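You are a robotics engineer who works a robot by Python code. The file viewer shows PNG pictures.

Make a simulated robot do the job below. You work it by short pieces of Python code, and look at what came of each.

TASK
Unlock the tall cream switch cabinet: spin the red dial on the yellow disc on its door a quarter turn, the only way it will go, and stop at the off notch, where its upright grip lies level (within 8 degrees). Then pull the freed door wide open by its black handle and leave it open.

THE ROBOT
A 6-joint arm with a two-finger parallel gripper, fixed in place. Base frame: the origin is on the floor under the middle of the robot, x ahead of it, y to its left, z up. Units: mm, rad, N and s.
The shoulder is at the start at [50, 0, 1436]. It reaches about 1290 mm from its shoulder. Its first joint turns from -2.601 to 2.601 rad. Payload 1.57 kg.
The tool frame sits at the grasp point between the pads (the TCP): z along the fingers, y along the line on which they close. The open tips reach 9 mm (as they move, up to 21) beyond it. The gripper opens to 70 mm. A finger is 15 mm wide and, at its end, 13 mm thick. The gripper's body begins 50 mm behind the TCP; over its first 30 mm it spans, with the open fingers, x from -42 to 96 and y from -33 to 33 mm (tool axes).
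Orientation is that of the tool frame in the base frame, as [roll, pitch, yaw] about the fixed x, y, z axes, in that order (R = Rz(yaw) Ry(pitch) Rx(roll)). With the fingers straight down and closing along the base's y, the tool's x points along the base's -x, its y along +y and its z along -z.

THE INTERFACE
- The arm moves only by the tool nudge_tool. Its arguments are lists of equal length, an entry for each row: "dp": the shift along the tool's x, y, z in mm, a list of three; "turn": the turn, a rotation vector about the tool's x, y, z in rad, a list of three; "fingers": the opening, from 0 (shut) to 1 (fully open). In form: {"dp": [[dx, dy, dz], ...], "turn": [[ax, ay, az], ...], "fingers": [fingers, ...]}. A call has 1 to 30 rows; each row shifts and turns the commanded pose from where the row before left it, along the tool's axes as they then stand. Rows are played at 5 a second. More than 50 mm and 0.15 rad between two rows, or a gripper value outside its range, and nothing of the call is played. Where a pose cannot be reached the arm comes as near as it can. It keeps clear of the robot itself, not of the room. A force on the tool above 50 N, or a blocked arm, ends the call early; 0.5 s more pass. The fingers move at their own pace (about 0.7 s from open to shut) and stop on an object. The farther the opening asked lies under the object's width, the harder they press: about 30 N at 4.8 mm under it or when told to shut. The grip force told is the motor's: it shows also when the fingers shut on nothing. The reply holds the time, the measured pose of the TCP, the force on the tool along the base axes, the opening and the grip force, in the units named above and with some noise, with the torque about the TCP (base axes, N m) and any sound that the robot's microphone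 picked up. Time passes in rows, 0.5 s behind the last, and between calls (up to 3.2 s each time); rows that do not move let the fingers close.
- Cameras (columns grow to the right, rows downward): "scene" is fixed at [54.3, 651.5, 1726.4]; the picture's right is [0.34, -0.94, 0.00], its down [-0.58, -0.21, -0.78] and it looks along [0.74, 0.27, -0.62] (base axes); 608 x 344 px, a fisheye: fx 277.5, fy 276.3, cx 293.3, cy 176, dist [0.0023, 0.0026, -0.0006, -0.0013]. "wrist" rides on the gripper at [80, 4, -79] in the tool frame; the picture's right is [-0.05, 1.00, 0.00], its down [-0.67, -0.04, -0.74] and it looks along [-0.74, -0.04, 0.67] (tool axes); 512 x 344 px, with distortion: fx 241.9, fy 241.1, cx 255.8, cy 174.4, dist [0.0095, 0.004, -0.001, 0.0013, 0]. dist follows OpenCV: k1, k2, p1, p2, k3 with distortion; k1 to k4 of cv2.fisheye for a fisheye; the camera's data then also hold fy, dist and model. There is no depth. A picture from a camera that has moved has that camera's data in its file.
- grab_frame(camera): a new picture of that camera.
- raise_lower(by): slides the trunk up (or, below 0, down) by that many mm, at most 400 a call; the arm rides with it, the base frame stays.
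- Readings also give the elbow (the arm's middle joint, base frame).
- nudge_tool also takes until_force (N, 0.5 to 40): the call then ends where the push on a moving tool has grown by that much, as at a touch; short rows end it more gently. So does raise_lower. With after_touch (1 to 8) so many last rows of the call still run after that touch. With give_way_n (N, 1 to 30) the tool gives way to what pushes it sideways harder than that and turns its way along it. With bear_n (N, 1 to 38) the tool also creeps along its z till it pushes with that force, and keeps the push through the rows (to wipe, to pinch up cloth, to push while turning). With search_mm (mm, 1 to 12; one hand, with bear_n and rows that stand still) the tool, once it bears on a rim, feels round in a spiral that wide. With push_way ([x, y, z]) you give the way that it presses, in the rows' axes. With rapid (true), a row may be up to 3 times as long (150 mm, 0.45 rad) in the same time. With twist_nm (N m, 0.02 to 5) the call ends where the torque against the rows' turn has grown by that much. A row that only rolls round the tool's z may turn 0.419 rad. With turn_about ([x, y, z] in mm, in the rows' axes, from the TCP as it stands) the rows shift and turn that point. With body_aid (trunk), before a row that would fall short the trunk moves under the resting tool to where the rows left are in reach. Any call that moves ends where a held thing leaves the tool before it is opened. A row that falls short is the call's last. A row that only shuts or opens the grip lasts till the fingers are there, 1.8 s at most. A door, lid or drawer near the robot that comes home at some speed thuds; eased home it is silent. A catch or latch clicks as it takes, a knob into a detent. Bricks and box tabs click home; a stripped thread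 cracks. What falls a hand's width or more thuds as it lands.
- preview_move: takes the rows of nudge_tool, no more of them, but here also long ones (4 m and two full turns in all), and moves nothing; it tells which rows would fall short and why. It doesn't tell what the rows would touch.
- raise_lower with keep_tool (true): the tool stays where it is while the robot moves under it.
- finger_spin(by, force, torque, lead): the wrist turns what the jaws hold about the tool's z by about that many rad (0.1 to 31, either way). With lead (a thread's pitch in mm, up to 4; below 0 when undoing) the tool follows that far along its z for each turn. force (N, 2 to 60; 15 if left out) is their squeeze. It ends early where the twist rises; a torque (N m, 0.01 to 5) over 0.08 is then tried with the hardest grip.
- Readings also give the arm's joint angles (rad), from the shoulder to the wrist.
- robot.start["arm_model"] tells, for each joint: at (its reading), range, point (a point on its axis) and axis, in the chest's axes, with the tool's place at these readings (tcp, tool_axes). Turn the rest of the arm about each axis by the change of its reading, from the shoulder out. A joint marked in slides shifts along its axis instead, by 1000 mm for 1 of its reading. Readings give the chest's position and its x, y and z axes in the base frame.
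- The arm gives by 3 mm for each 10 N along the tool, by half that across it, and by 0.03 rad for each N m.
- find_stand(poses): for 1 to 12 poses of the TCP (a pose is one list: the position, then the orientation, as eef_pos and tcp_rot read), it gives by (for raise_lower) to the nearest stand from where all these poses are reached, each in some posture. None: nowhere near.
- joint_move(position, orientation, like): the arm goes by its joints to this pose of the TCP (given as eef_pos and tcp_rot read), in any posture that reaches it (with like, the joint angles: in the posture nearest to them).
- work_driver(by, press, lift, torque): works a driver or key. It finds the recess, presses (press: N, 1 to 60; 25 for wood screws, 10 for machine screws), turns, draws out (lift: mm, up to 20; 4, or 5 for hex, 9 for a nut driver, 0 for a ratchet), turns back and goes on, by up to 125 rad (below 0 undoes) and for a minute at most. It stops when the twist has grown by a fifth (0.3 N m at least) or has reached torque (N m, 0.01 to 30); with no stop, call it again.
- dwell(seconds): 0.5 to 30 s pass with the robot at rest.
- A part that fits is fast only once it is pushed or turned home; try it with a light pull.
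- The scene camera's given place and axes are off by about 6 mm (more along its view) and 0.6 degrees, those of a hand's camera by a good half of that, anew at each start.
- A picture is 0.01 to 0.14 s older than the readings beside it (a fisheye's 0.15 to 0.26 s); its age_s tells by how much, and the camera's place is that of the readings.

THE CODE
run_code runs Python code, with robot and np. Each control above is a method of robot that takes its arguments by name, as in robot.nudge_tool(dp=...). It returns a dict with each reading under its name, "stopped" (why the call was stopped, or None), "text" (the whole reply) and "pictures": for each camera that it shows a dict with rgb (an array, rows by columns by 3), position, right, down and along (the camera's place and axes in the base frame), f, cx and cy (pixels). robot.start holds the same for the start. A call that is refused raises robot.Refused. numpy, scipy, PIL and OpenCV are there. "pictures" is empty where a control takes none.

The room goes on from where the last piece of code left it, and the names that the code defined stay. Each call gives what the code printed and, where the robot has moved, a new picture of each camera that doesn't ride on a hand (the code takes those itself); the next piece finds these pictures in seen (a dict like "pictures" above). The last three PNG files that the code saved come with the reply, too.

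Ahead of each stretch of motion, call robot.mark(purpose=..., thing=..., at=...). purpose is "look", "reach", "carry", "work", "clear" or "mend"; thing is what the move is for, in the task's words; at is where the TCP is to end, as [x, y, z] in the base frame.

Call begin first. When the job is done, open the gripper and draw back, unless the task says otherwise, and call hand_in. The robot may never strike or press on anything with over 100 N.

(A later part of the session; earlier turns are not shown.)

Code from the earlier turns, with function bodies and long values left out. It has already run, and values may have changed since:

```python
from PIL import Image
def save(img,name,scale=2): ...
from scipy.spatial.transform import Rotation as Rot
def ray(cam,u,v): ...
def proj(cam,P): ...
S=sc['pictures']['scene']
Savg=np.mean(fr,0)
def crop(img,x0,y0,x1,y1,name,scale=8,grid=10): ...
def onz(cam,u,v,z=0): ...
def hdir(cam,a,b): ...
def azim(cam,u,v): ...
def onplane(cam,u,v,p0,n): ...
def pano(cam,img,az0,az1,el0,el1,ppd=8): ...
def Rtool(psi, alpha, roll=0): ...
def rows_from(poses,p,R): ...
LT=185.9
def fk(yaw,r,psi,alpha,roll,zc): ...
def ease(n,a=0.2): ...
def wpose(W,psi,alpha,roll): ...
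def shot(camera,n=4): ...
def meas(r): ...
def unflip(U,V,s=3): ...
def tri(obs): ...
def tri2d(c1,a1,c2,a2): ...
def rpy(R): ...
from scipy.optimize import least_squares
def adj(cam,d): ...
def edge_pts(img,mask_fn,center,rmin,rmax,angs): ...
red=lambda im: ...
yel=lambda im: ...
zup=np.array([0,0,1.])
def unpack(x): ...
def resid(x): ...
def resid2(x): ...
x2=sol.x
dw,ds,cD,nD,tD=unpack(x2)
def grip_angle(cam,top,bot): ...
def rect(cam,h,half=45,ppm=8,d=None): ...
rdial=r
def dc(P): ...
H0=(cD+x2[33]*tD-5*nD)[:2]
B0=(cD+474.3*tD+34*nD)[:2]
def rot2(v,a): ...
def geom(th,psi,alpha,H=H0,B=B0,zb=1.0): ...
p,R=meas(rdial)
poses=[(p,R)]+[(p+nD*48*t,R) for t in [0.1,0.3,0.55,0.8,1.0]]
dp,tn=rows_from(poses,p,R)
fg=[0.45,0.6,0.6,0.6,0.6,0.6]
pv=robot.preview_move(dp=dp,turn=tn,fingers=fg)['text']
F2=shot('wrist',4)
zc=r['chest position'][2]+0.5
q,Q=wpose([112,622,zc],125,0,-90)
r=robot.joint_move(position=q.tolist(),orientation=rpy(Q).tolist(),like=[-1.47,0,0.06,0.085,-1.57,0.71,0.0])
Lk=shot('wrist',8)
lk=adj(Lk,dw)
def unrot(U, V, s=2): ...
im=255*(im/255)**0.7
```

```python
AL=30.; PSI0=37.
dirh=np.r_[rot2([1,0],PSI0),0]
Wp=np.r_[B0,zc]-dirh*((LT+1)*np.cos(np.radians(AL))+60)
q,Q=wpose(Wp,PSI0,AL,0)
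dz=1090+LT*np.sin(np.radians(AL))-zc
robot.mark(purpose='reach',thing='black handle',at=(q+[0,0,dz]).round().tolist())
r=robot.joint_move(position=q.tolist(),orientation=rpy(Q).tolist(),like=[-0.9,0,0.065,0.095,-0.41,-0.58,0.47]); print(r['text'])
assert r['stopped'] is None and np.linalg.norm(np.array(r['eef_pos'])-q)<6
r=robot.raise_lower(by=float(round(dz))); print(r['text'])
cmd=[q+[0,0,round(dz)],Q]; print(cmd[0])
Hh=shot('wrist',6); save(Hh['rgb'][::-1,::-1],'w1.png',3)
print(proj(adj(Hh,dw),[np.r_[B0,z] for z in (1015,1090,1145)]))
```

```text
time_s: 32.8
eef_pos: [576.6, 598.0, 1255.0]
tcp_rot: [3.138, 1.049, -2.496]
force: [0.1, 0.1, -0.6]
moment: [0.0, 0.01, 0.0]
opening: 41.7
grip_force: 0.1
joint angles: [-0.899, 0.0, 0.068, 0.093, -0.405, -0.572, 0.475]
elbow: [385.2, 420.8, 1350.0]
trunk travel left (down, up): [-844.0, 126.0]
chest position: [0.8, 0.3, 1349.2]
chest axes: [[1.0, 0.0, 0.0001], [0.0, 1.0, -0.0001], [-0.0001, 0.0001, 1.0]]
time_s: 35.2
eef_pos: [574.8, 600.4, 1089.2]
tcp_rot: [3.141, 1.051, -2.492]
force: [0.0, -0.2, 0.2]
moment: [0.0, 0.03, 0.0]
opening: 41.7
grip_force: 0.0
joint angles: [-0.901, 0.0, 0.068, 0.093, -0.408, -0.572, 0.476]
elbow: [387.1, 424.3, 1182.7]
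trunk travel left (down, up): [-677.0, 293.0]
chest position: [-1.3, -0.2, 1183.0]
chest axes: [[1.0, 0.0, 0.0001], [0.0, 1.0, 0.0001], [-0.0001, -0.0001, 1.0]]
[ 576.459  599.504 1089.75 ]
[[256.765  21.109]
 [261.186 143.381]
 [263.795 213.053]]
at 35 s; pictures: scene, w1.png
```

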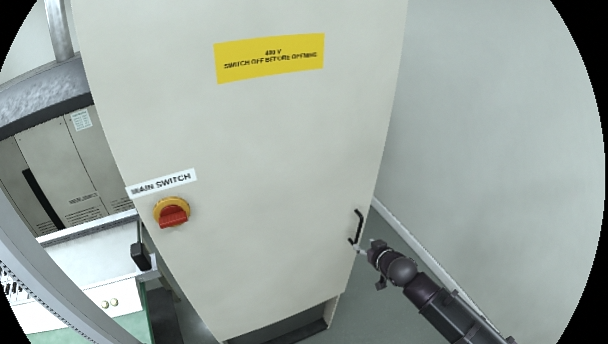

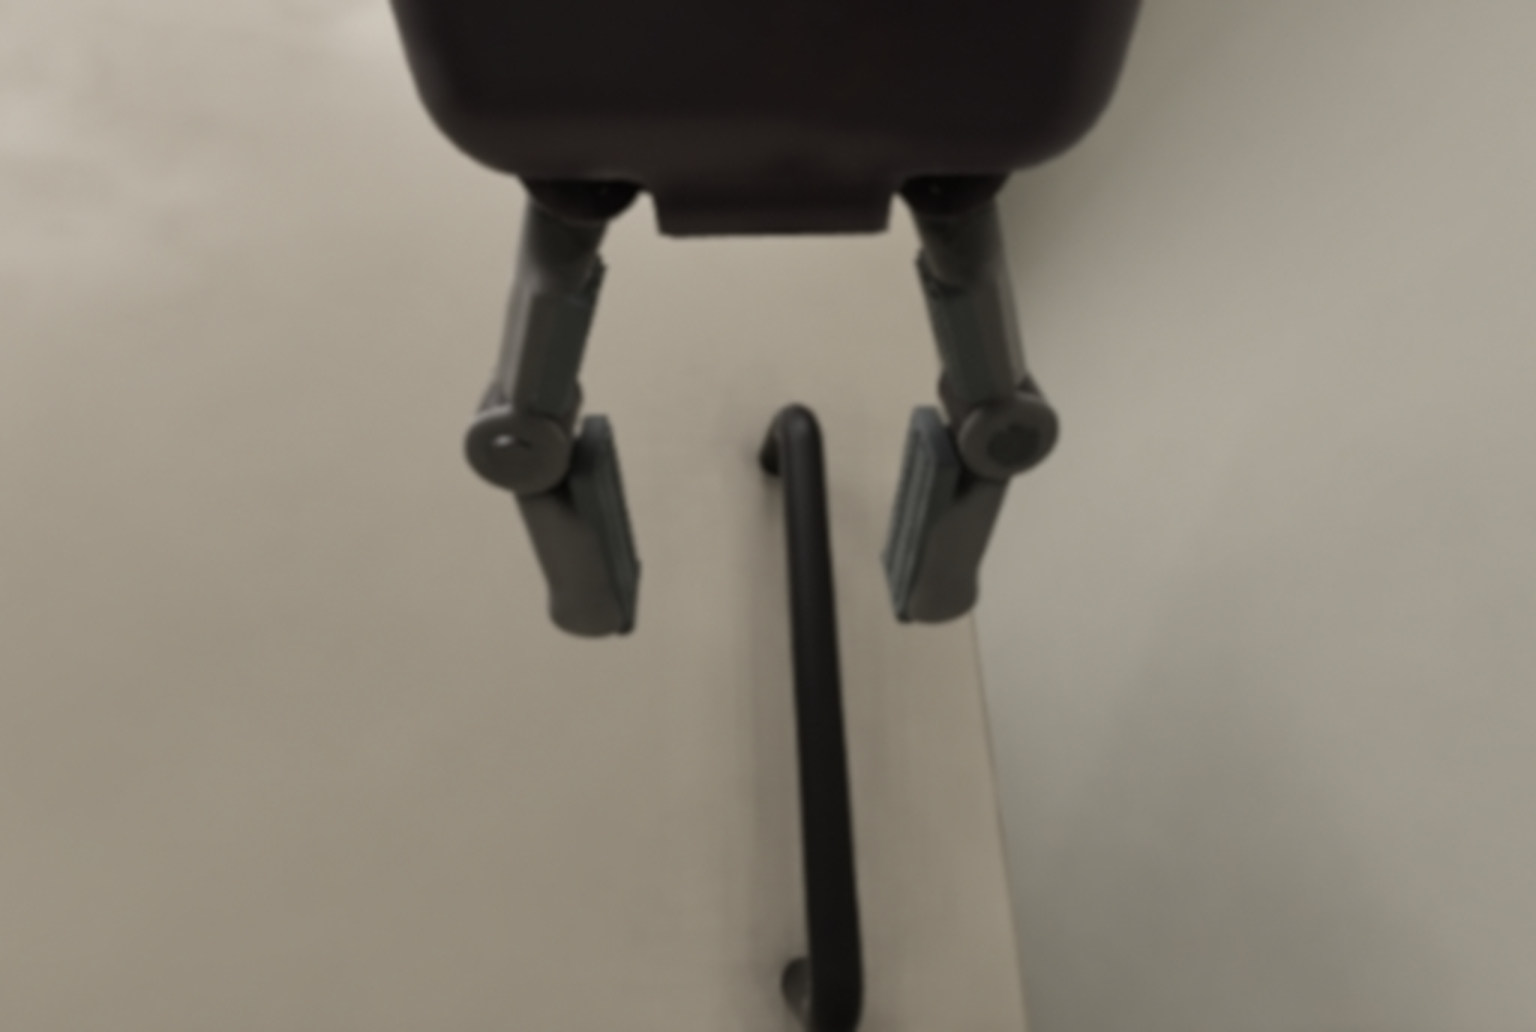

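```python
rH=r
g=255*(Hh['rgb']/255)**0.6
crop(g,205,0,285,60,'c1.png',12,5); crop(g,215,170,295,230,'c2.png',12,5)
gray=Hh['rgb'].mean(2)
bar=[]
for v in (50,70,90,110,130,150,170):
    row=gray[v-1:v+2].mean(0); gr=np.gradient(row); 
    a=np.argmin(gr[205:260])+205; b=np.argmax(gr[a:a+30])+a
    cen=lambda i,sg:(lambda w:(w*np.arange(i-2,i+3)).sum()/w.sum())(np.clip(sg*gr[i-2:i+3],0,None))
    bar.append((cen(a,-1),cen(b,1),v))
print(np.array(bar))
gs=Savg.mean(2); barS=[]
for v in range(222,240,3):
    c0=int(round(361-(v-220)*0.245)); w=np.clip(120-gs[v,c0-3:c0+4],0,None); barS.append(((w*np.arange(c0-3,c0+4)).sum()/w.sum(),v))
print(barS)
```

```text
[[226.166 243.327  50.   ]
 [227.683 244.317  70.   ]
 [229.097 245.306  90.   ]
 [230.812 246.701 110.   ]
 [232.167 247.797 130.   ]
 [233.719 248.843 150.   ]
 [235.242 249.903 170.   ]]
[(np.float64(360.56976744186045), 222), (np.float64(359.771803766105), 225), (np.float64(358.79840773386405), 228), (np.float64(358.3472776419102), 231), (np.float64(357.2565359477125), 234), (np.float64(356.6470924417774), 237)]
at 35 s; pictures: c1.png, c2.png
```

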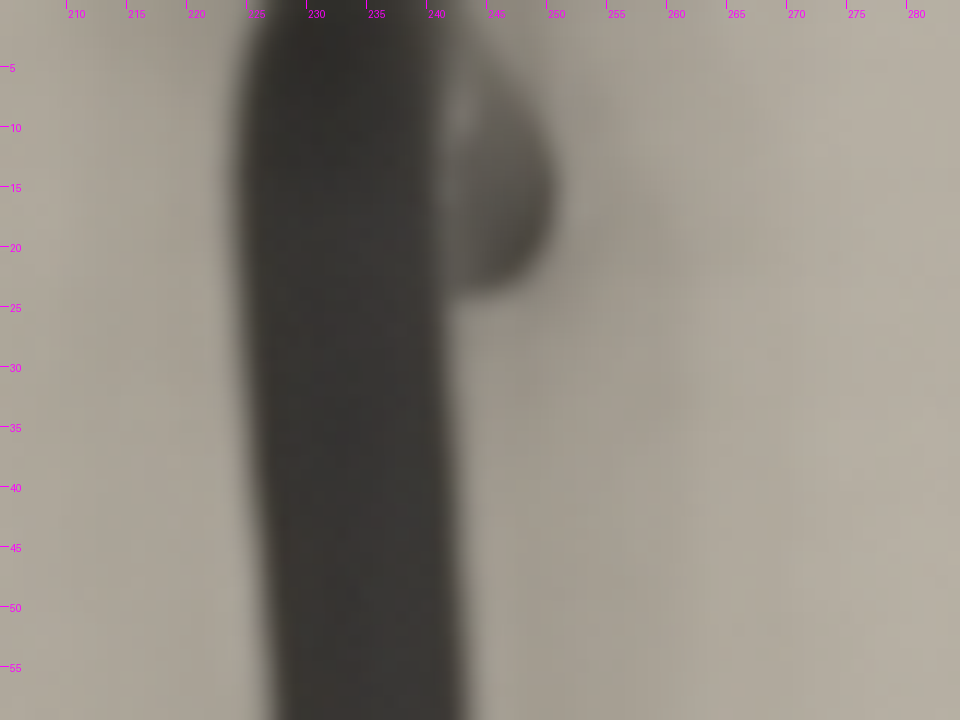

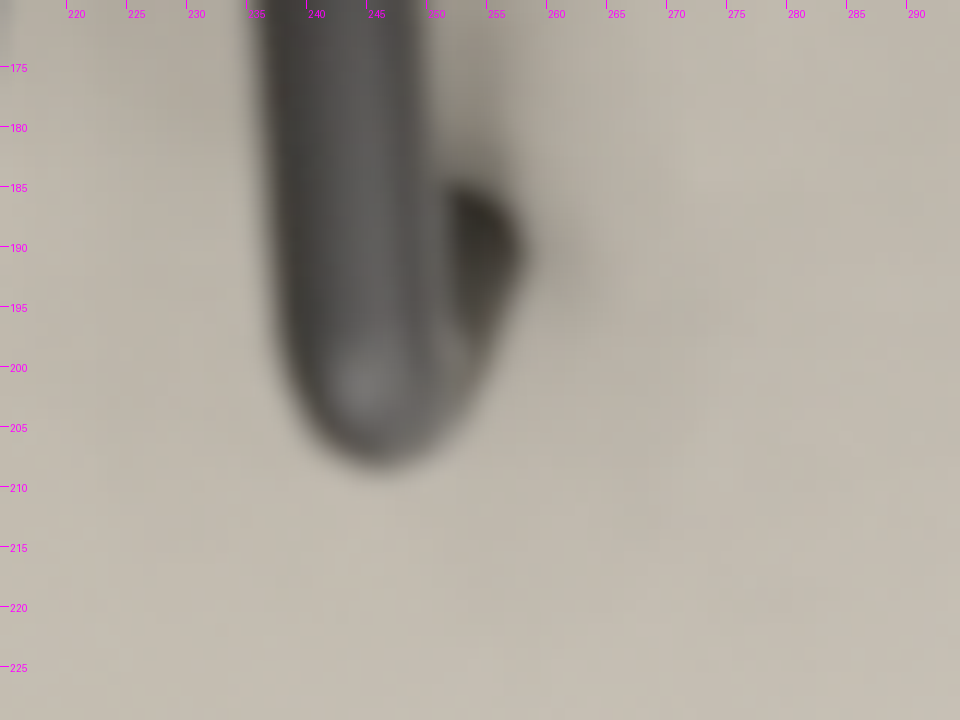

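```python
def linedist(cam,uv,P):
    d=ray(cam,*uv)[:2]; d/=np.linalg.norm(d); v=P[:2]-np.array(cam['position'])[:2]; return d[0]*v[1]-d[1]*v[0]
def resid3(x):
    dw,ds,c,n,t=unpack(x); hh=adj(Hh,dw); ss=adj(S,ds)
    tb,so,z1,z2=x[37:41]
    R=[resid2(x[:37])]
    base=c*[1,1,0]+tb*t
    R+= [(proj(hh,base+z1*zup)[0]-(251.3,190.8))/1,(proj(hh,base+z2*zup)[0]-(242.5,15.5))/1,(proj(ss,base+z1*zup)[0]-(355.2,209.6))/.5,(proj(ss,base+z2*zup)[0]-(348.7,238.5))/.5]
    R.append([linedist(hh,((a+b)/2,v),base+so*n)/1. for a,b,v in bar])
    R.append([linedist(ss,uv,base+so*n)/1.5 for uv in barS])
    R.append([linedist(hh,uv,c+x[34]*t)/1. for uv in (unflip(975,640),unflip(1026,1020))])
    return np.concatenate(R)
sol=least_squares(resid3,np.r_[x2,480,34,1148,1012],x_scale='jac',loss='soft_l1'); x3=sol.x
sd=np.sqrt(np.diag(np.linalg.inv(sol.jac.T@sol.jac)))
print('cost',2*sol.cost); print(x3); print(sd); print(np.degrees(x3[15]), sol.fun[-23:].round(1))
dw,ds,cD,nD,tD=unpack(x3)
B1=(cD+x3[37]*tD+x3[38]*nD)[:2]; print(B1,B1-B0,'hinge edge',cD+x3[33]*tD)
hh=adj(Hh,dw)
print('bar diameter',[round(abs(linedist(hh,(a,v),B1)-linedist(hh,(b,v),B1)),1) for a,b,v in bar])
p,R=meas(rH); print('bar in tool',R.T@(np.r_[B1,p[2]]-p))
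```

```text
cost 67.99495249891393
[  -1.483   -2.851   -0.35    -0.001   -0.001   -0.003    9.547   -1.197  -11.734   -0.001    0.008   -0.003  316.46   998.026 1346.462    0.785
    3.581   39.82    11.946   25.526   33.948   28.78    11.527  -70.415   59.363  337.807  309.934  337.39   240.591  137.273  122.377 1445.669
  814.746  -66.796  546.901    6.816    7.545  490.078   33.359 1141.93  1000.981]
[0.412 0.975 0.813 0.003 0.003 0.003 3.099 1.835 2.036 0.003 0.004 0.003 1.145 1.094 0.669 0.005 2.12  0.756 1.575 0.302 1.583 0.393 2.407 1.029
 1.375 1.965 1.749 1.984 1.524 1.462 2.795 9.762 7.513 1.319 1.257 1.041 0.284 0.592 1.662 1.315 1.071]
44.98273934448503 [ 0.8 -0.1  0.3 -0.1  0.9 -0.   0.3 -0.1 -0.1 -0.1 -0.  -0.2 -0.1 -0.1 -0.1  0.1  0.1 -0.3  0.4 -0.2  0.3  0.2 -0.1]
[639.297 627.803] [14.228 -8.331] hinge edge [ 269.242 1045.272 1346.462]
bar diameter [np.float64(11.2), np.float64(11.1), np.float64(11.1), np.float64(11.1), np.float64(11.2), np.float64(11.2), np.float64(11.1)]
bar in tool [-33.744 -17.225  58.953]
at 35 s; pictures: none, as the robot has not moved
```

```python
H1=(cD+x3[33]*tD-5*nD)[:2]; TE=x3[34]
def geom(th,psi,alpha=AL,H=None,B=None,zb=2.0):
    H=H1 if H is None else H; B=B1 if B is None else B
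    Bt=H+rot2(B-H,-th); W=Bt-(LT+zb)*np.cos(np.radians(alpha))*rot2([1,0],psi)
    v=W-[50,0]; rr=np.linalg.norm(v); yaw=np.degrees(np.arctan2(v[1],v[0]))
    beta=np.degrees(np.arccos(np.cos(np.radians(alpha))*np.cos(np.radians(psi-yaw))))
    cl=1e9
    for nn in (0,-30):
        Ee=H+rot2((cD+TE*tD+nn*nD)[:2]-H,-th)-[50,0]; s_=np.clip(Ee@v/rr,0,rr); cl=min(cl,np.linalg.norm(Ee-s_*v/rr))
    return Bt,W,rr,yaw,beta,cl
for th in range(0,101,5):
    ok=[ps for ps in np.arange(-40,46,.5) if (lambda g:g[2]>492 and g[4]<110 and g[5]>85)(geom(th,ps))]
    print(th,(min(ok),max(ok)) if ok else None)
from scipy.interpolate import PchipInterpolator
PS=PchipInterpolator([0,10,20,30,40,50,60,70,80,90,100],[37,26,13,0,-10,-12,-7,0,4,7,9])
for th in range(0,101,5):
    g=geom(th,float(PS(th))); print(th,'psi',round(float(PS(th)),1),'phi',round(float(PS(th))-45+th,1),g[0].round(),g[1].round(),np.round(g[2:],1))
```

```text
0 (np.float64(-40.0), np.float64(45.5))
5 (np.float64(-40.0), np.float64(45.5))
10 (np.float64(-40.0), np.float64(45.5))
15 (np.float64(-40.0), np.float64(45.5))
20 (np.float64(-40.0), np.float64(45.5))
25 (np.float64(-40.0), np.float64(29.5))
30 (np.float64(-40.0), np.float64(14.0))
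35 (np.float64(-37.5), np.float64(5.5))
40 (np.float64(-32.5), np.float64(1.0))
45 (np.float64(-27.0), np.float64(0.0))
50 (np.float64(-21.5), np.float64(2.0))
55 (np.float64(-16.0), np.float64(7.0))
60 (np.float64(-11.0), np.float64(15.0))
65 (np.float64(-6.5), np.float64(25.5))
70 (np.float64(-3.0), np.float64(38.0))
75 (np.float64(0.0), np.float64(45.5))
80 (np.float64(2.5), np.float64(45.5))
85 (np.float64(4.0), np.float64(45.5))
90 (np.float64(5.5), np.float64(45.5))
95 (np.float64(6.0), np.float64(45.5))
100 (np.float64(6.5), np.float64(45.5))
0 psi 37.0 phi -8.0 [639. 628.] [509. 530.] [701.3  49.1  32.1 210.1]
5 psi 31.7 phi -8.3 [601. 597.] [463. 512.] [657.6  51.1  35.2 210.3]
10 psi 26.0 phi -9.0 [561. 571.] [414. 499.] [618.   53.9  40.  210.8]
15 psi 19.6 phi -10.4 [518. 547.] [365. 493.] [584.5  57.4  46.8 211.7]
20 psi 13.0 phi -12.0 [473. 528.] [315. 491.] [558.   61.7  55.1 212.8]
25 psi 6.3 phi -13.7 [427. 512.] [265. 495.] [539.4  66.5  64.5 213.9]
30 psi 0.0 phi -15.0 [380. 501.] [217. 501.] [528.   71.6  74.1 214.7]
35 psi -6.0 phi -16.0 [332. 494.] [170. 511.] [524.6  76.8  83.8 214.5]
40 psi -10.0 phi -15.0 [283. 491.] [123. 519.] [524.   82.   91.8 207.9]
45 psi -11.4 phi -11.4 [234. 492.] [ 75. 524.] [524.7  87.3  97.5 196.8]
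50 psi -12.0 phi -7.0 [186. 497.] [ 27. 531.] [531.8  92.5 102.5 183.2]
55 psi -10.2 phi -0.2 [138. 507.] [-22. 536.] [540.8  97.7 105.4 169.4]
60 psi -7.0 phi 8.0 [ 91. 521.] [-70. 541.] [553.9 102.5 106.8 156.7]
65 psi -3.4 phi 16.6 [ 46. 539.] [-116.  548.] [573.  106.9 107.5 145.2]
70 psi 0.0 phi 25.0 [  3. 560.] [-160.  560.] [598.5 110.6 107.7 135.1]
75 psi 2.2 phi 32.2 [-39. 586.] [-202.  580.] [631.8 113.5 108.3 125.8]
80 psi 4.0 phi 39.0 [-78. 615.] [-241.  603.] [669.7 115.7 108.7 117.9]
85 psi 5.6 phi 45.6 [-115.  647.] [-277.  631.] [710.5 117.4 108.7 111.5]
90 psi 7.0 phi 52.0 [-148.  682.] [-310.  662.] [753.8 118.5 108.5 106.4]
95 psi 8.1 phi 58.1 [-179.  720.] [-340.  697.] [798.9 119.2 108.1 102.3]
100 psi 9.0 phi 64.0 [-205.  761.] [-366.  736.] [845.1 119.5 107.7  99. ]
at 35 s; pictures: none, as the robot has not moved
```

```python
PS=PchipInterpolator([0,15,30,38,45,55,65,75,85,95,100],[37,22,7,-1,-5,-4,-0.5,3,6,8,8.7])
p,R=meas(rH)
Wc=cmd[0]-LT*cmd[1][:,2]; ZW=Wc[2]
off=p-cmd[0]; print('measured - commanded',off)
Wt=np.r_[geom(0,PSI0)[1],ZW]
dW=Wt-Wc-np.r_[off[:2],0]*0.5
fw=dirh*(dW@dirh); lat=dW-fw; print(fw,lat)
ts=ease(9,0.25)
poses=[wpose(Wc+fw*t+lat*(lambda s_:s_*(2-s_))(min(1,t/0.65)),PSI0,AL,0) for t in ts]
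dp,tn=rows_from(poses,*cmd)
fg=[0.6]*7+[0.5,0.45]
pv=robot.preview_move(dp=dp,turn=tn,fingers=fg)['text']; print(pv); assert 'every row' in pv
robot.mark(purpose='reach',thing='black handle',at=poses[-1][0].round().tolist())
r=robot.nudge_tool(dp=dp,turn=tn,fingers=fg,until_force=8); print(r['text']); cmd=list(poses[-1]); print(cmd[0])
H2=shot('wrist',5); save(H2['rgb'][::-1,::-1],'w1.png',2)
print(proj(adj(H2,dw),[np.r_[B1,z] for z in (1050,1090,1120)]))
S3=shot('scene',6); crop(S3['rgb'],325,195,405,275,'c1.png',10)
```

```text
measured - commanded [-1.659  0.896 -0.55 ]
[52.611 39.645  0.   ] [  9.673 -12.837   0.   ]
every row is in reach
time_s: 38.5
eef_pos: [640.4, 625.4, 1089.2]
tcp_rot: [-3.141, 1.051, -2.492]
force: [0.6, -0.2, 0.1]
moment: [0.03, 0.0, -0.02]
opening: 31.7
grip_force: 0.0
joint angles: [-0.853, 0.0, 0.098, 0.122, -0.337, -0.557, 0.393]
elbow: [442.0, 453.4, 1184.2]
joints allow a turn about the tool's z of: [2.618, -3.316]
trunk travel left (down, up): [-677.0, 293.0]
chest position: [-1.2, -0.0, 1183.0]
chest axes: [[1.0, 0.0, 0.0], [0.0, 1.0, -0.0001], [0.0, 0.0001, 1.0]]
[ 638.743  626.312 1089.75 ]
[[258.274  79.068]
 [261.61  169.243]
 [263.719 224.824]]
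at 39 s; pictures: scene, w1.png, c1.png
```

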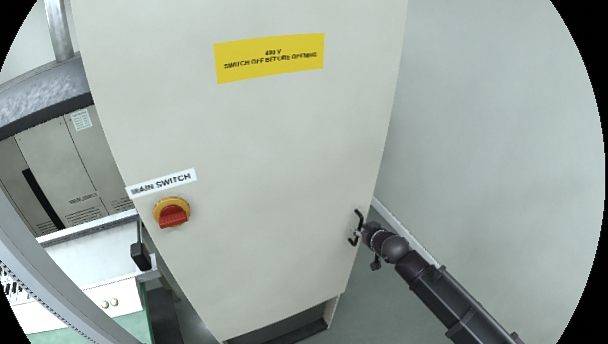

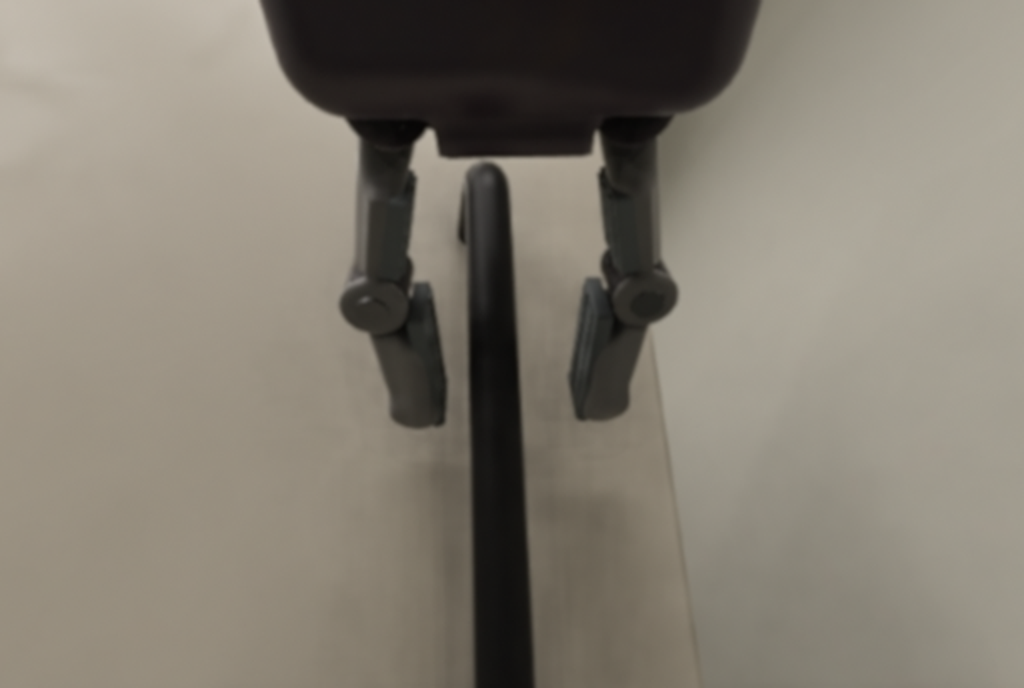

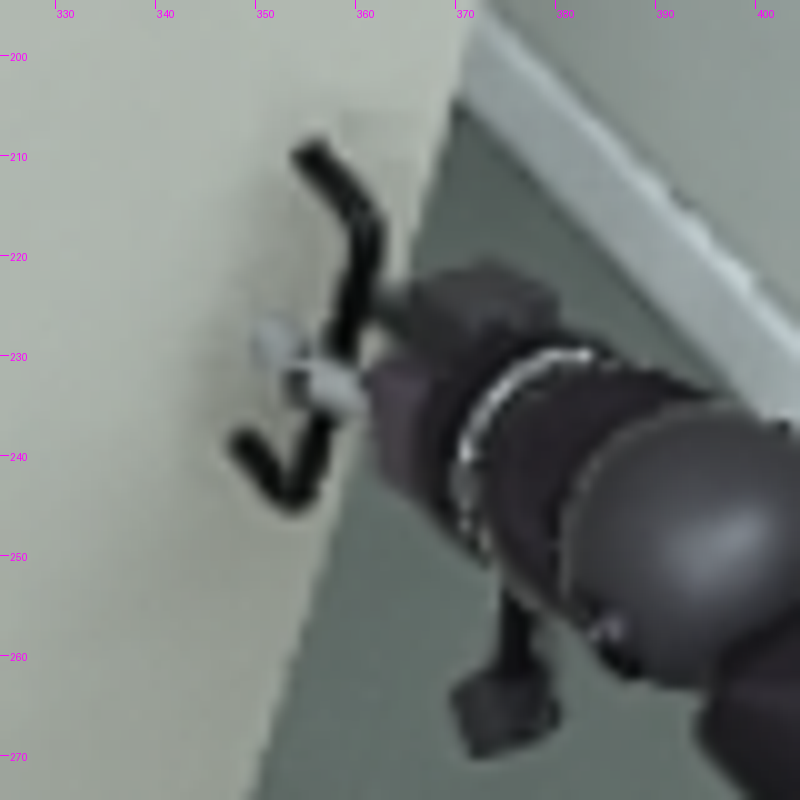

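```python
rG=r
def bar_edges(cam,rows,lo=225,hi=275):
    gray=cam['rgb'].mean(2); out=[]
    for v in rows:
        row=gray[v-1:v+2].mean(0); gr=np.gradient(row)
        a=np.argmin(gr[lo:hi])+lo; b=np.argmax(gr[a:a+36])+a
        cen=lambda i,sg:(lambda w:(w*np.arange(i-2,i+3)).sum()/w.sum())(np.clip(sg*gr[i-2:i+3],0,None))
        out.append((cen(a,-1),cen(b,1),v))
    return out
bar2=bar_edges(H2,(10,30,50,70,90,110,130,150,170,190),235,262); print(np.array(bar2))
h2=adj(H2,dw)
def f(y):
    Bx=y[:2]; rad=y[2]; bias=y[3]; R_=[]
    for cam,bb in ((hh,bar),(h2,bar2)):
        for a,b,v in bb:
            R_+=[(abs(linedist(cam,(a+bias,v),Bx)-linedist(cam,(b-bias,v),Bx))-2*rad)/0.1,linedist(cam,((a+b)/2,v),Bx)/0.7]
    ss=adj(S,ds); R_+=[linedist(ss,uv,Bx)/4 for uv in barS]; R_.append(bias/0.3)
    return R_
so=least_squares(f,[*B1,5.5,0]); print(so.x,so.fun.round(1))
p,R=meas(rG)
def bar_in_tool(Bx,p,R):
    # where the vertical bar crosses the tool's y-z plane
    o=R.T@(np.r_[Bx,p[2]]-p); d=R.T@zup; return o-d*o[0]/d[0]
print(bar_in_tool(so.x[:2],p,R),bar_in_tool(B1,p,R))
top=tri([(hh,(245.3,202)),(h2,unflip(487,180,2))]); print(top)
print(tri([(hh,(251.3,190.8)),(adj(S,ds),(355.2,209.6))]))
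```

```text
[[244.783 274.137  10.   ]
 [245.429 274.349  30.   ]
 [246.673 274.848  50.   ]
 [247.742 275.074  70.   ]
 [248.778 275.317  90.   ]
 [249.7   275.805 110.   ]
 [250.708 276.219 130.   ]
 [251.771 276.79  150.   ]
 [252.731 276.982 170.   ]
 [253.826 277.305 190.   ]]
[632.772 624.408   5.343  -0.001] [ 0.   0.6 -0.6  0.6 -0.7  0.7 -0.1  0.5  0.9  0.5  0.2  0.5 -0.2  0.6 -0.5 -0.3  0.4 -0.2  0.2 -0.3 -0.5 -0.3 -1.  -0.3 -0.  -0.3  0.3 -0.4  1.
 -0.5  0.6 -0.4  0.1 -0.4 -0.8 -0.9 -1.  -0.7 -0.9 -0.8 -0. ]
[ 0.     3.819 -7.693] [0.    2.581 0.661]
(array([ 639.107,  629.014, 1138.017]), [np.float64(0.5), np.float64(0.5)])
(array([ 663.355,  651.839, 1141.817]), [np.float64(1.0), np.float64(1.0)])
at 39 s; pictures: none, as the robot has not moved
```

```python
robot.mark(purpose='reach',thing='black handle',at=(cmd[0]+cmd[1]@[0,2.8,0]).round().tolist())
r=robot.nudge_tool(dp=[[0,2.8,0],[0,0,0],[0,0,0]],turn=[[0,0,0]]*3,fingers=[0.25,0,0]); print(r['text'])
cmd[0]=cmd[0]+cmd[1]@[0,2.8,0]; print(cmd[0])
assert r['stopped'] is None and 7<r['opening']<14 and np.linalg.norm(r['force'])<15
log=[(0.,cmd[0].copy(),r)]
Bc=(cmd[0]+2*cmd[1][:,2])[:2]   # bar in the commanded frame
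Hc=H1.copy()
def arc_pose(th,H=None,B=None):
    g=geom(th,float(PS(th)),H=Hc if H is None else H,B=Bc if B is None else B); return wpose(np.r_[g[1],ZW],float(PS(th)),AL,0)
ths=[0.15,0.45,0.9,1.4,1.9,2.4,2.9,3.4,3.9,4.4,4.9,5.4,5.8,6.0]
poses=[arc_pose(t) for t in ths]; dp,tn=rows_from(poses,*cmd); fg=[0]*len(dp)
print(np.round(dp[:2],2))
pv=robot.preview_move(dp=dp,turn=tn,fingers=fg)['text']; print(pv); assert 'every row' in pv
robot.mark(purpose='work',thing='door, by its black handle',at=arc_pose(90)[0].round().tolist())
r=robot.nudge_tool(dp=dp,turn=tn,fingers=fg,until_force=30); print(r['text']); cmd=list(poses[-1]); print(cmd[0])
log.append((ths[-1],cmd[0].copy(),r))
H3=shot('wrist',4); save(H3['rgb'][::-1,::-1],'w1.png',2)
```

```text
time_s: 39.4
eef_pos: [636.6, 629.7, 1088.8]
tcp_rot: [-3.139, 1.051, -2.49]
force: [-1.0, 1.6, 0.7]
mean force: [-1.31, 1.57, 0.01]
moment: [-0.02, 0.06, 0.08]
opening: 11.2
grip_force: 29.8
joint angles: [-0.859, 0.0, 0.098, 0.122, -0.346, -0.559, 0.4]
elbow: [444.1, 455.9, 1181.3]
joints allow a turn about the tool's z of: [2.618, -3.316]
trunk travel left (down, up): [-677.0, 293.0]
chest position: [-1.5, 0.1, 1183.0]
chest axes: [[1.0, 0.0, 0.0003], [0.0, 1.0, -0.0002], [-0.0003, 0.0002, 1.0]]
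[ 637.058  628.549 1089.75 ]
[[ 0.73 -0.1  -1.26]
 [ 1.45 -0.19 -2.52]]
every row is in reach
time_s: 42.6
eef_pos: [591.2, 592.6, 1089.4]
tcp_rot: [-3.139, 1.049, -2.601]
force: [0.3, -0.2, 0.2]
moment: [0.04, -0.02, -0.09]
opening: 11.2
grip_force: 29.5
joint angles: [-0.901, 0.0, 0.073, 0.098, -0.55, -0.625, 0.646]
elbow: [389.5, 430.2, 1181.9]
joints allow a turn about the tool's z of: [2.269, -3.665]
trunk travel left (down, up): [-677.0, 293.0]
chest position: [-1.3, -0.0, 1183.0]
chest axes: [[1.0, 0.0, 0.0001], [0.0, 1.0, -0.0001], [-0.0001, 0.0001, 1.0]]
[ 591.134  592.773 1089.75 ]
at 43 s; pictures: scene, w1.png
```

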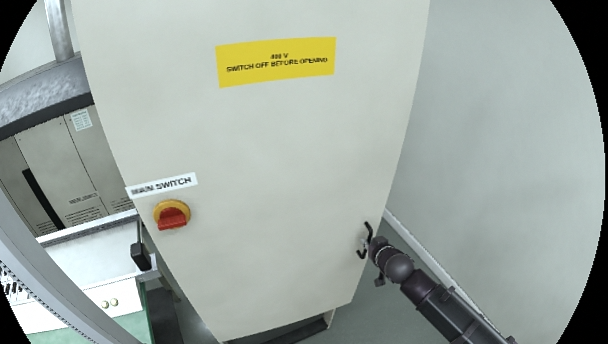

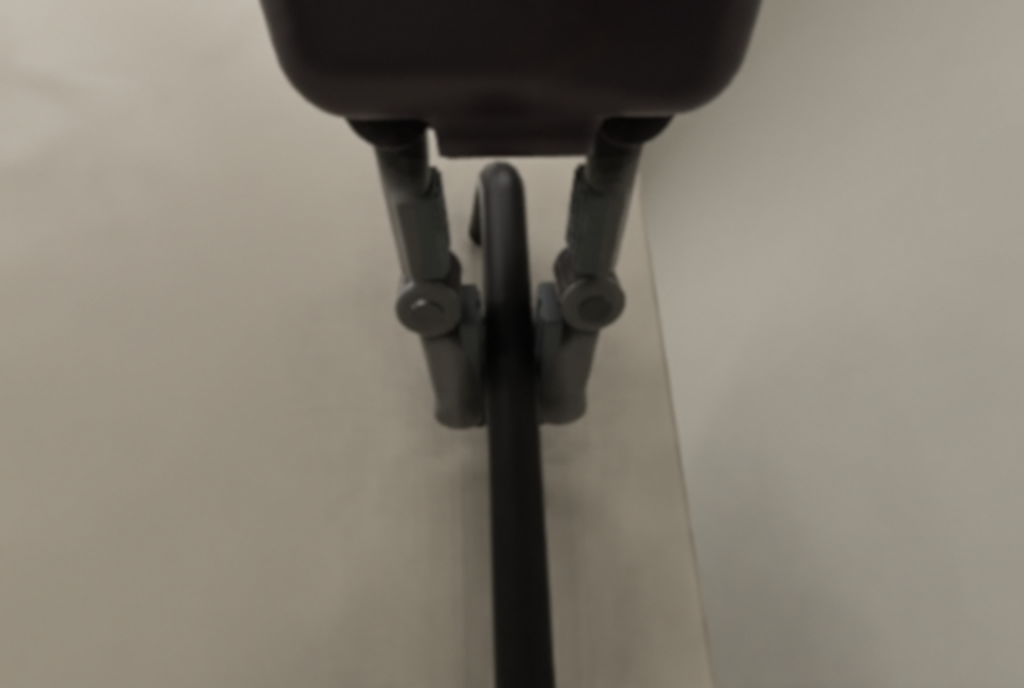

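```python
def radial(th,r,H):
    u=rot2(Bc-H,-th); u/=np.linalg.norm(u); F=np.array(r['force'][:2]); return F@u, F@rot2(u,-90)
Hc=H1+3*nD[:2]
ths=6+39*ease(30,0.14)
poses=[arc_pose(t) for t in ths]; dp,tn=rows_from(poses,*cmd); fg=[0]*len(dp)
rs=[geom(t,float(PS(t)),H=Hc,B=Bc)[2] for t in ths]; print(np.round(np.diff(rs),1),min(rs)); print(np.round(dp[:2],2))
pv=robot.preview_move(dp=dp,turn=tn,fingers=fg)['text']; print(pv); assert 'every row' in pv
r=robot.nudge_tool(dp=dp,turn=tn,fingers=fg); print(r['text']); cmd=list(poses[-1]); print(cmd[0])
log.append((ths[-1],cmd[0].copy(),r))
print([np.round(radial(t,rr,Hc),1) for t,c,rr in log])
H4=shot('wrist',4); save(H4['rgb'][::-1,::-1],'w1.png',2)
```

```text
[ -4.5  -7.3 -10.1 -11.7 -11.3 -10.9 -10.4  -9.9  -9.4  -8.9  -8.3  -7.6  -7.   -6.3  -5.6  -4.8  -4.   -3.1  -2.1  -1.3  -0.8  -0.5  -0.1   0.8
   1.2   1.    0.5   0.2   0. ] 502.71381951372825
[[ 0.84 -0.43 -1.46]
 [ 2.61 -0.36 -4.53]]
every row is in reach
time_s: 48.9
eef_pos: [232.9, 491.2, 1089.6]
tcp_rot: [-3.137, 1.049, 3.051]
force: [0.1, -2.1, 0.1]
moment: [0.03, -0.03, -0.15]
opening: 11.2
grip_force: 29.8
joint angles: [-1.525, 0.0, 0.005, 0.023, -1.049, -1.614, 1.593]
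elbow: [70.3, 404.3, 1182.6]
joints allow a turn about the tool's z of: [1.396, -4.538]
trunk travel left (down, up): [-677.0, 293.0]
chest position: [-1.4, -0.0, 1183.0]
chest axes: [[1.0, 0.0, 0.0001], [0.0, 1.0, -0.0001], [-0.0001, 0.0001, 1.0]]
[ 234.063  491.843 1089.75 ]
[array([-1.9, -0.3]), array([ 0.3, -0.1]), array([ 2.1, -0.2])]
at 49 s; pictures: scene, w1.png
```

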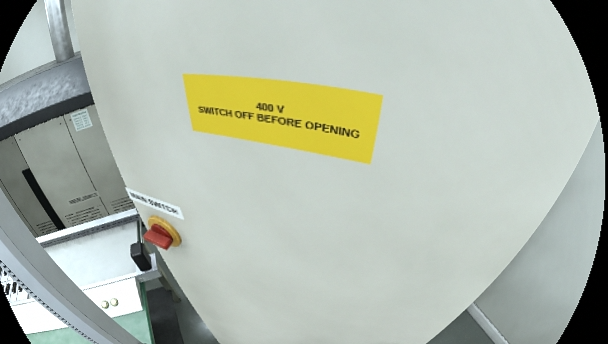

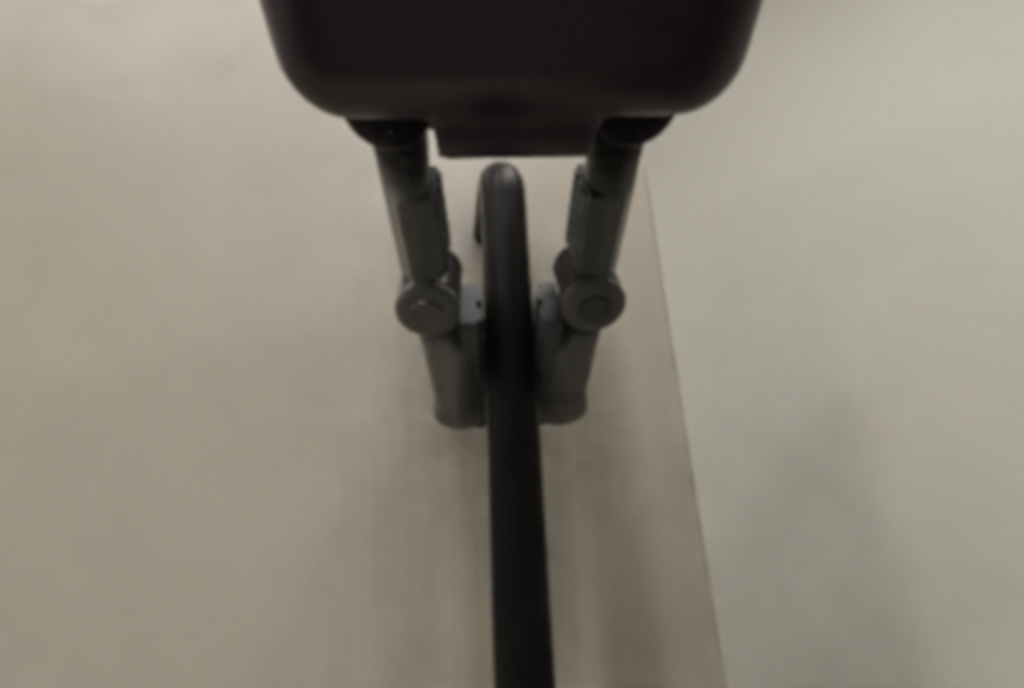

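```python
Hc=H1+3.5*nD[:2]
ths=45+23*ease(20,0.2)
poses=[arc_pose(t) for t in ths]; dp,tn=rows_from(poses,*cmd); fg=[0]*len(dp)
rs=[geom(t,float(PS(t)),H=Hc,B=Bc)[2] for t in ths]; print(np.round(np.diff(rs),1),min(rs))
pv=robot.preview_move(dp=dp,turn=tn,fingers=fg)['text']; print(pv); assert 'every row' in pv
r=robot.nudge_tool(dp=dp,turn=tn,fingers=fg); print(r['text']); cmd=list(poses[-1]); print(cmd[0])
log.append((ths[-1],cmd[0].copy(),r))
print([np.round(radial(t,rr,Hc),1) for t,c,rr in log])
H5=shot('wrist',4); save(H5['rgb'][::-1,::-1],'w1.png',2)
assert r['stopped'] is None and np.linalg.norm(r['force'])<10 and np.linalg.norm(r['eef_pos']-cmd[0])<4 and r['opening']>9
ths=68+22*ease(24,0.08)
poses=[arc_pose(t) for t in ths]; dp,tn=rows_from(poses,*cmd); fg=[0]*len(dp)
pv=robot.preview_move(dp=dp,turn=tn,fingers=fg)['text']; print(pv); assert 'every row' in pv
r=robot.nudge_tool(dp=dp,turn=tn,fingers=fg,until_force=12); print(r['text']); cmd=list(poses[-1]); print(cmd[0])
log.append((ths[-1],cmd[0].copy(),r))
print([np.round(radial(t,rr,Hc),1) for t,c,rr in log])
H6=shot('wrist',4); save(H6['rgb'][::-1,::-1],'w2.png',2)
```

```text
[0.1 0.4 1.  1.7 2.3 2.9 3.6 4.2 4.6 4.9 5.3 5.7 6.2 6.8 7.4 6.9 5.2 3.2 1.1] 506.11253414597684
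every row is in reach
time_s: 53.1
eef_pos: [19.3, 547.1, 1088.8]
tcp_rot: [3.139, 1.051, -3.14]
force: [-1.7, -3.2, -0.1]
moment: [-0.01, 0.0, -0.17]
opening: 11.2
grip_force: 29.8
joint angles: [-1.908, 0.0, 0.042, 0.058, -1.026, -1.859, 1.742]
elbow: [-107.5, 454.2, 1182.1]
joints allow a turn about the tool's z of: [1.222, -4.712]
trunk travel left (down, up): [-677.0, 293.0]
chest position: [-1.6, -0.2, 1183.0]
chest axes: [[1.0, 0.0, 0.0003], [0.0, 1.0, 0.0001], [-0.0003, -0.0001, 1.0]]
[  20.082  548.869 1089.75 ]
[array([-1.9, -0.3]), array([ 0.3, -0.1]), array([ 2.1, -0.2]), array([3.6, 0.1])]
every row is in reach
time_s: 62.3
eef_pos: [-147.4, 679.1, 1089.9]
tcp_rot: [3.132, 1.051, -3.032]
force: [0.4, 1.2, 1.7]
moment: [0.06, -0.06, -0.17]
opening: 11.2
grip_force: 30.5
joint angles: [-2.068, 0.0, 0.127, 0.143, -1.019, -1.897, 1.77]
elbow: [-261.4, 569.6, 1183.1]
joints allow a turn about the tool's z of: [1.222, -4.712]
trunk travel left (down, up): [-677.0, 293.0]
chest position: [-1.4, -0.1, 1183.0]
chest axes: [[1.0, 0.0, 0.0002], [0.0, 1.0, 0.0], [-0.0002, 0.0, 1.0]]
[-148.158  677.98  1089.75 ]
[array([-1.9, -0.3]), array([ 0.3, -0.1]), array([ 2.1, -0.2]), array([3.6, 0.1]), array([-1.1,  0.6])]
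at 62 s; pictures: scene, w1.png, w2.png
```

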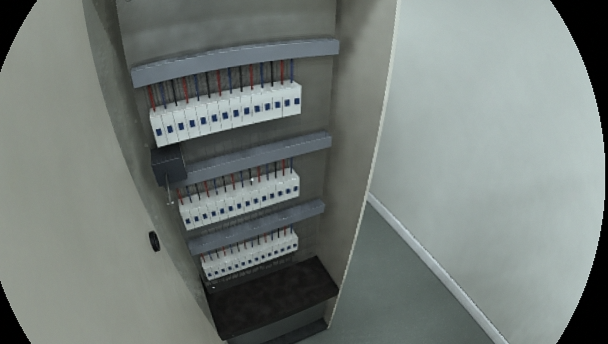

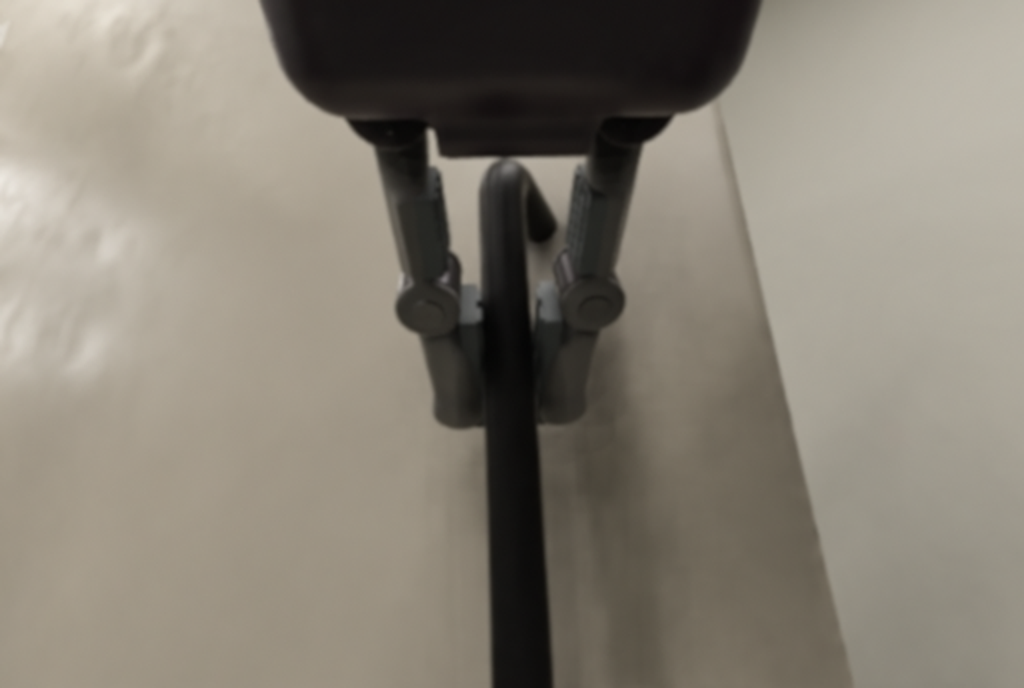

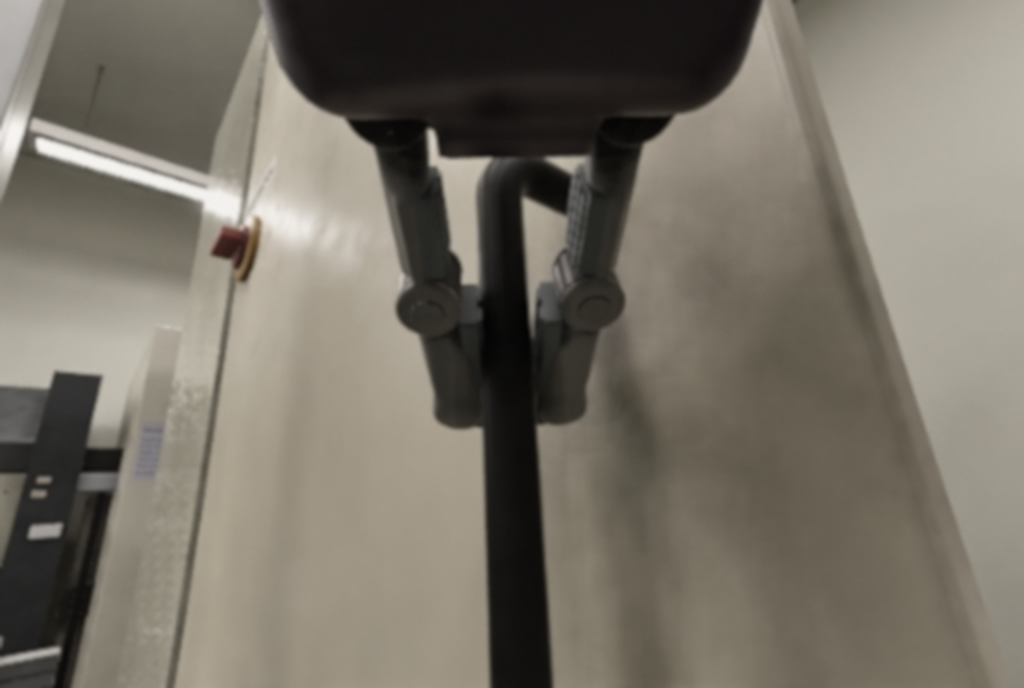

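```python
ths=90+5.5*ease(8,0.2)
poses=[arc_pose(t) for t in ths]; dp,tn=rows_from(poses,*cmd); fg=[0]*len(dp)
pv=robot.preview_move(dp=dp,turn=tn,fingers=fg)['text']; print(pv); assert 'every row' in pv
robot.mark(purpose='work',thing='door, by its black handle',at=poses[-1][0].round().tolist())
r=robot.nudge_tool(dp=dp,turn=tn,fingers=fg,until_force=10); print(r['text']); cmd=list(poses[-1]); print(cmd[0])
log.append((ths[-1],cmd[0].copy(),r))
print([np.round(radial(t,rr,Hc),1) for t,c,rr in log])
H7=shot('wrist',5); save(255*(H7['rgb'][::-1,::-1]/255)**0.7,'w2.png',3)
```

```text
every row is in reach
time_s: 65.4
eef_pos: [-177.6, 715.2, 1088.6]
tcp_rot: [3.129, 1.051, -3.02]
force: [1.2, -0.2, -0.2]
moment: [-0.01, 0.04, 0.03]
opening: 11.2
grip_force: 29.9
joint angles: [-2.08, 0.0, 0.15, 0.164, -1.019, -1.892, 1.77]
elbow: [-287.3, 606.2, 1182.8]
joints allow a turn about the tool's z of: [1.222, -4.712]
trunk travel left (down, up): [-677.0, 293.0]
chest position: [-1.5, -0.0, 1183.1]
chest axes: [[1.0, 0.0, 0.0002], [0.0, 1.0, -0.0001], [-0.0002, 0.0001, 1.0]]
stopped in row 8: the force on the tool changed by as much as was asked; the commanded pose now lies on the row's line, as far along as the tool got
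[-181.52   719.589 1089.75 ]
[array([-1.9, -0.3]), array([ 0.3, -0.1]), array([ 2.1, -0.2]), array([3.6, 0.1]), array([-1.1,  0.6]), array([-0.9, -0.9])]
at 65 s; pictures: scene, w2.png
```

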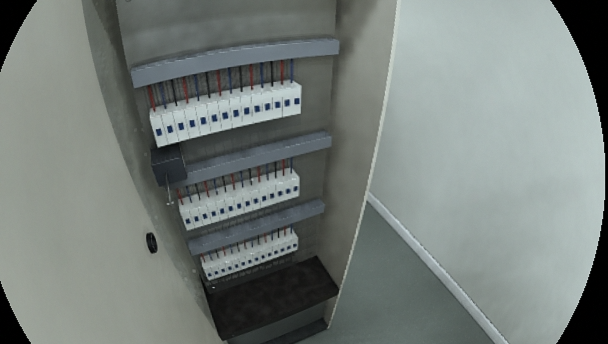

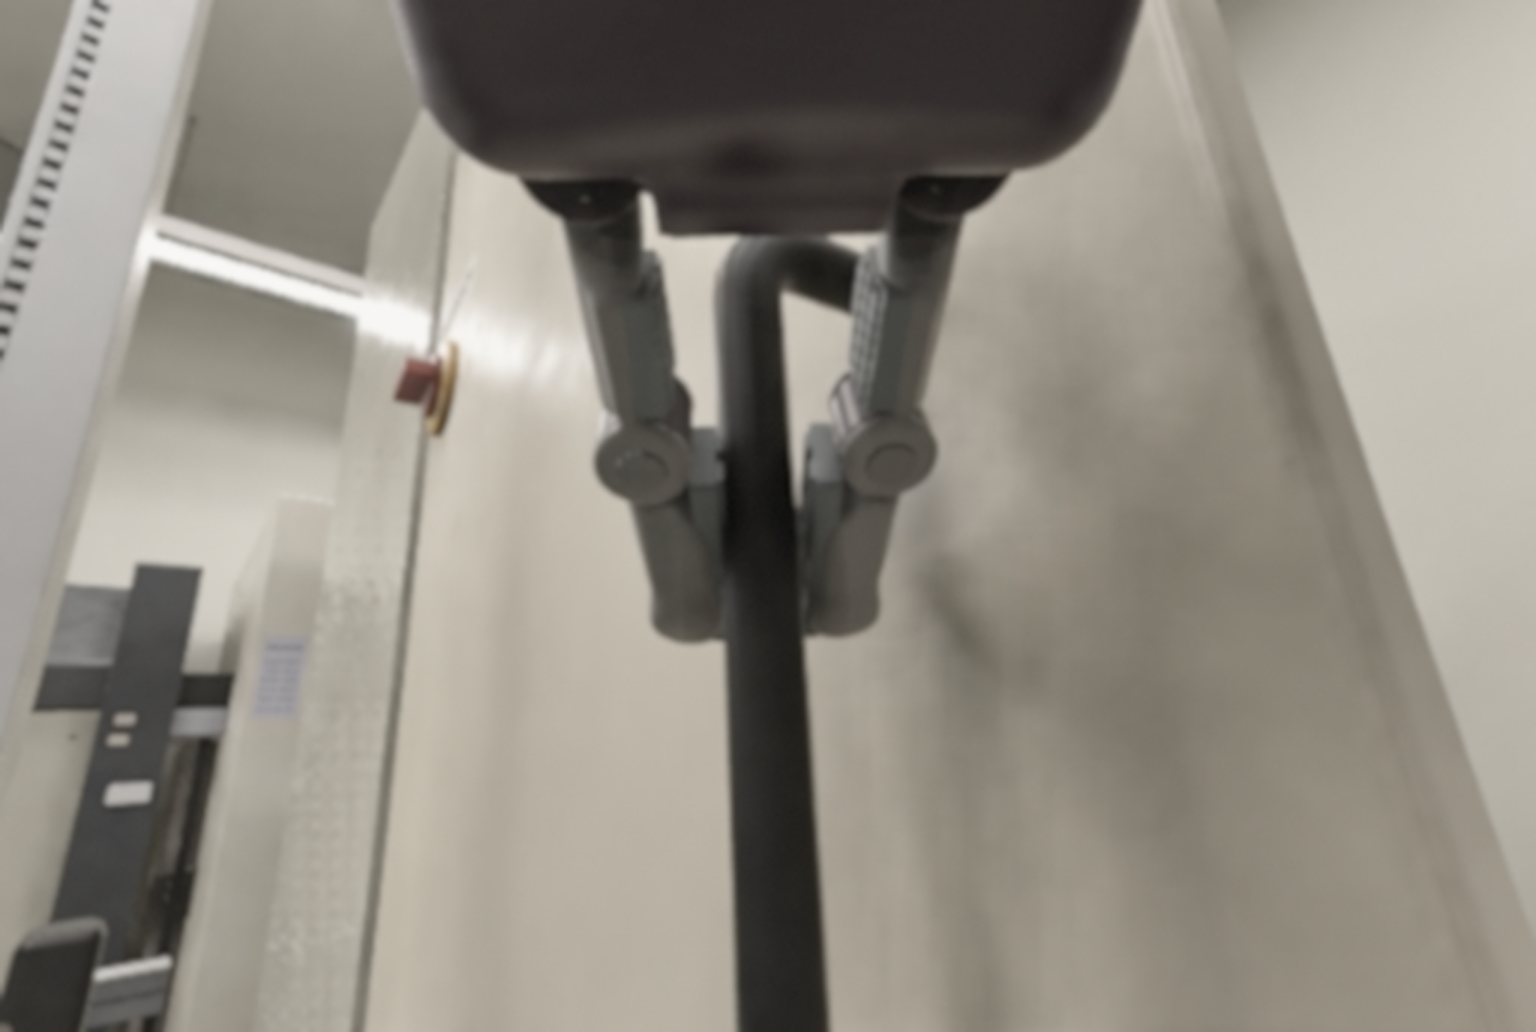

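```python
p,R=meas(r)
psi=np.degrees(np.arctan2(R[1,2],R[0,2])); print(psi)
d_=np.r_[rot2([1,0],psi),0]; l_=np.r_[rot2([0,1],psi),0]
prof=[(0,1.0,0,0.3),(4,1.5,0,0.3),(12,1.5,0,0.3),(22,1.5,0,0.3),(33,2,0.3,0.3),(46,5,1.2,0.3),(60,10,2.6,0.4),(74,16,4.2,0.6),(86,22,5.7,0.8),(95,27,6.8,1),(100,30,7.4,1)]
poses=[(p-d_*b+l_*s_,Rot.from_rotvec([0,0,np.radians(a)]).as_matrix()@R) for b,s_,a,f_ in prof]; fg=[f_ for *_,f_ in prof]
poses=[(p,R)]+poses; fg=[0.3]+fg
for q,Q in poses[::3]+poses[-1:]:
    W=q-LT*Q[:,2]; v=W[:2]-[50,0]; print(W.round(),np.linalg.norm(v).round(),np.degrees(np.arccos(Q[:2,2]@v/np.linalg.norm(v))).round(1))
dp,tn=rows_from(poses,p,R)
pv=robot.preview_move(dp=dp,turn=tn,fingers=fg)['text']; print(pv); assert 'every row' in pv
robot.mark(purpose='clear',thing='black handle',at=poses[-1][0].round().tolist())
r=robot.nudge_tool(dp=dp,turn=tn,fingers=fg); print(r['text'])
H8=shot('wrist',6); save(255*(H8['rgb'][::-1,::-1]/255)**0.7,'w2.png',3)
S9=shot('scene',4)
ss=adj(S,ds)
```

```text
7.798035749737485
[-337.  693. 1181.] 794.0 108.5
[-350.  693. 1181.] 800.0 109.1
[-383.  689. 1181.] 814.0 110.0
[-423.  688. 1181.] 834.0 108.1
[-436.  689. 1181.] 843.0 107.3
would fall short: row 6, 7, 8, 9, 10, 11, 12 (row 6: the arm would meet the robot's body; short by 7.0 mm and 0.0 rad; no clear posture reaches the last pose from here; with body_aid the robot looks for a place from which the rows are in reach)
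Traceback (most recent call last):
  File "code36", line 10, in <module>
    pv=robot.preview_move(dp=dp,turn=tn,fingers=fg)['text']; print(pv); assert 'every row' in pv
                                                                               ^^^^^^^^^^^^^^^^^
AssertionError
at 65 s; pictures: scene
```

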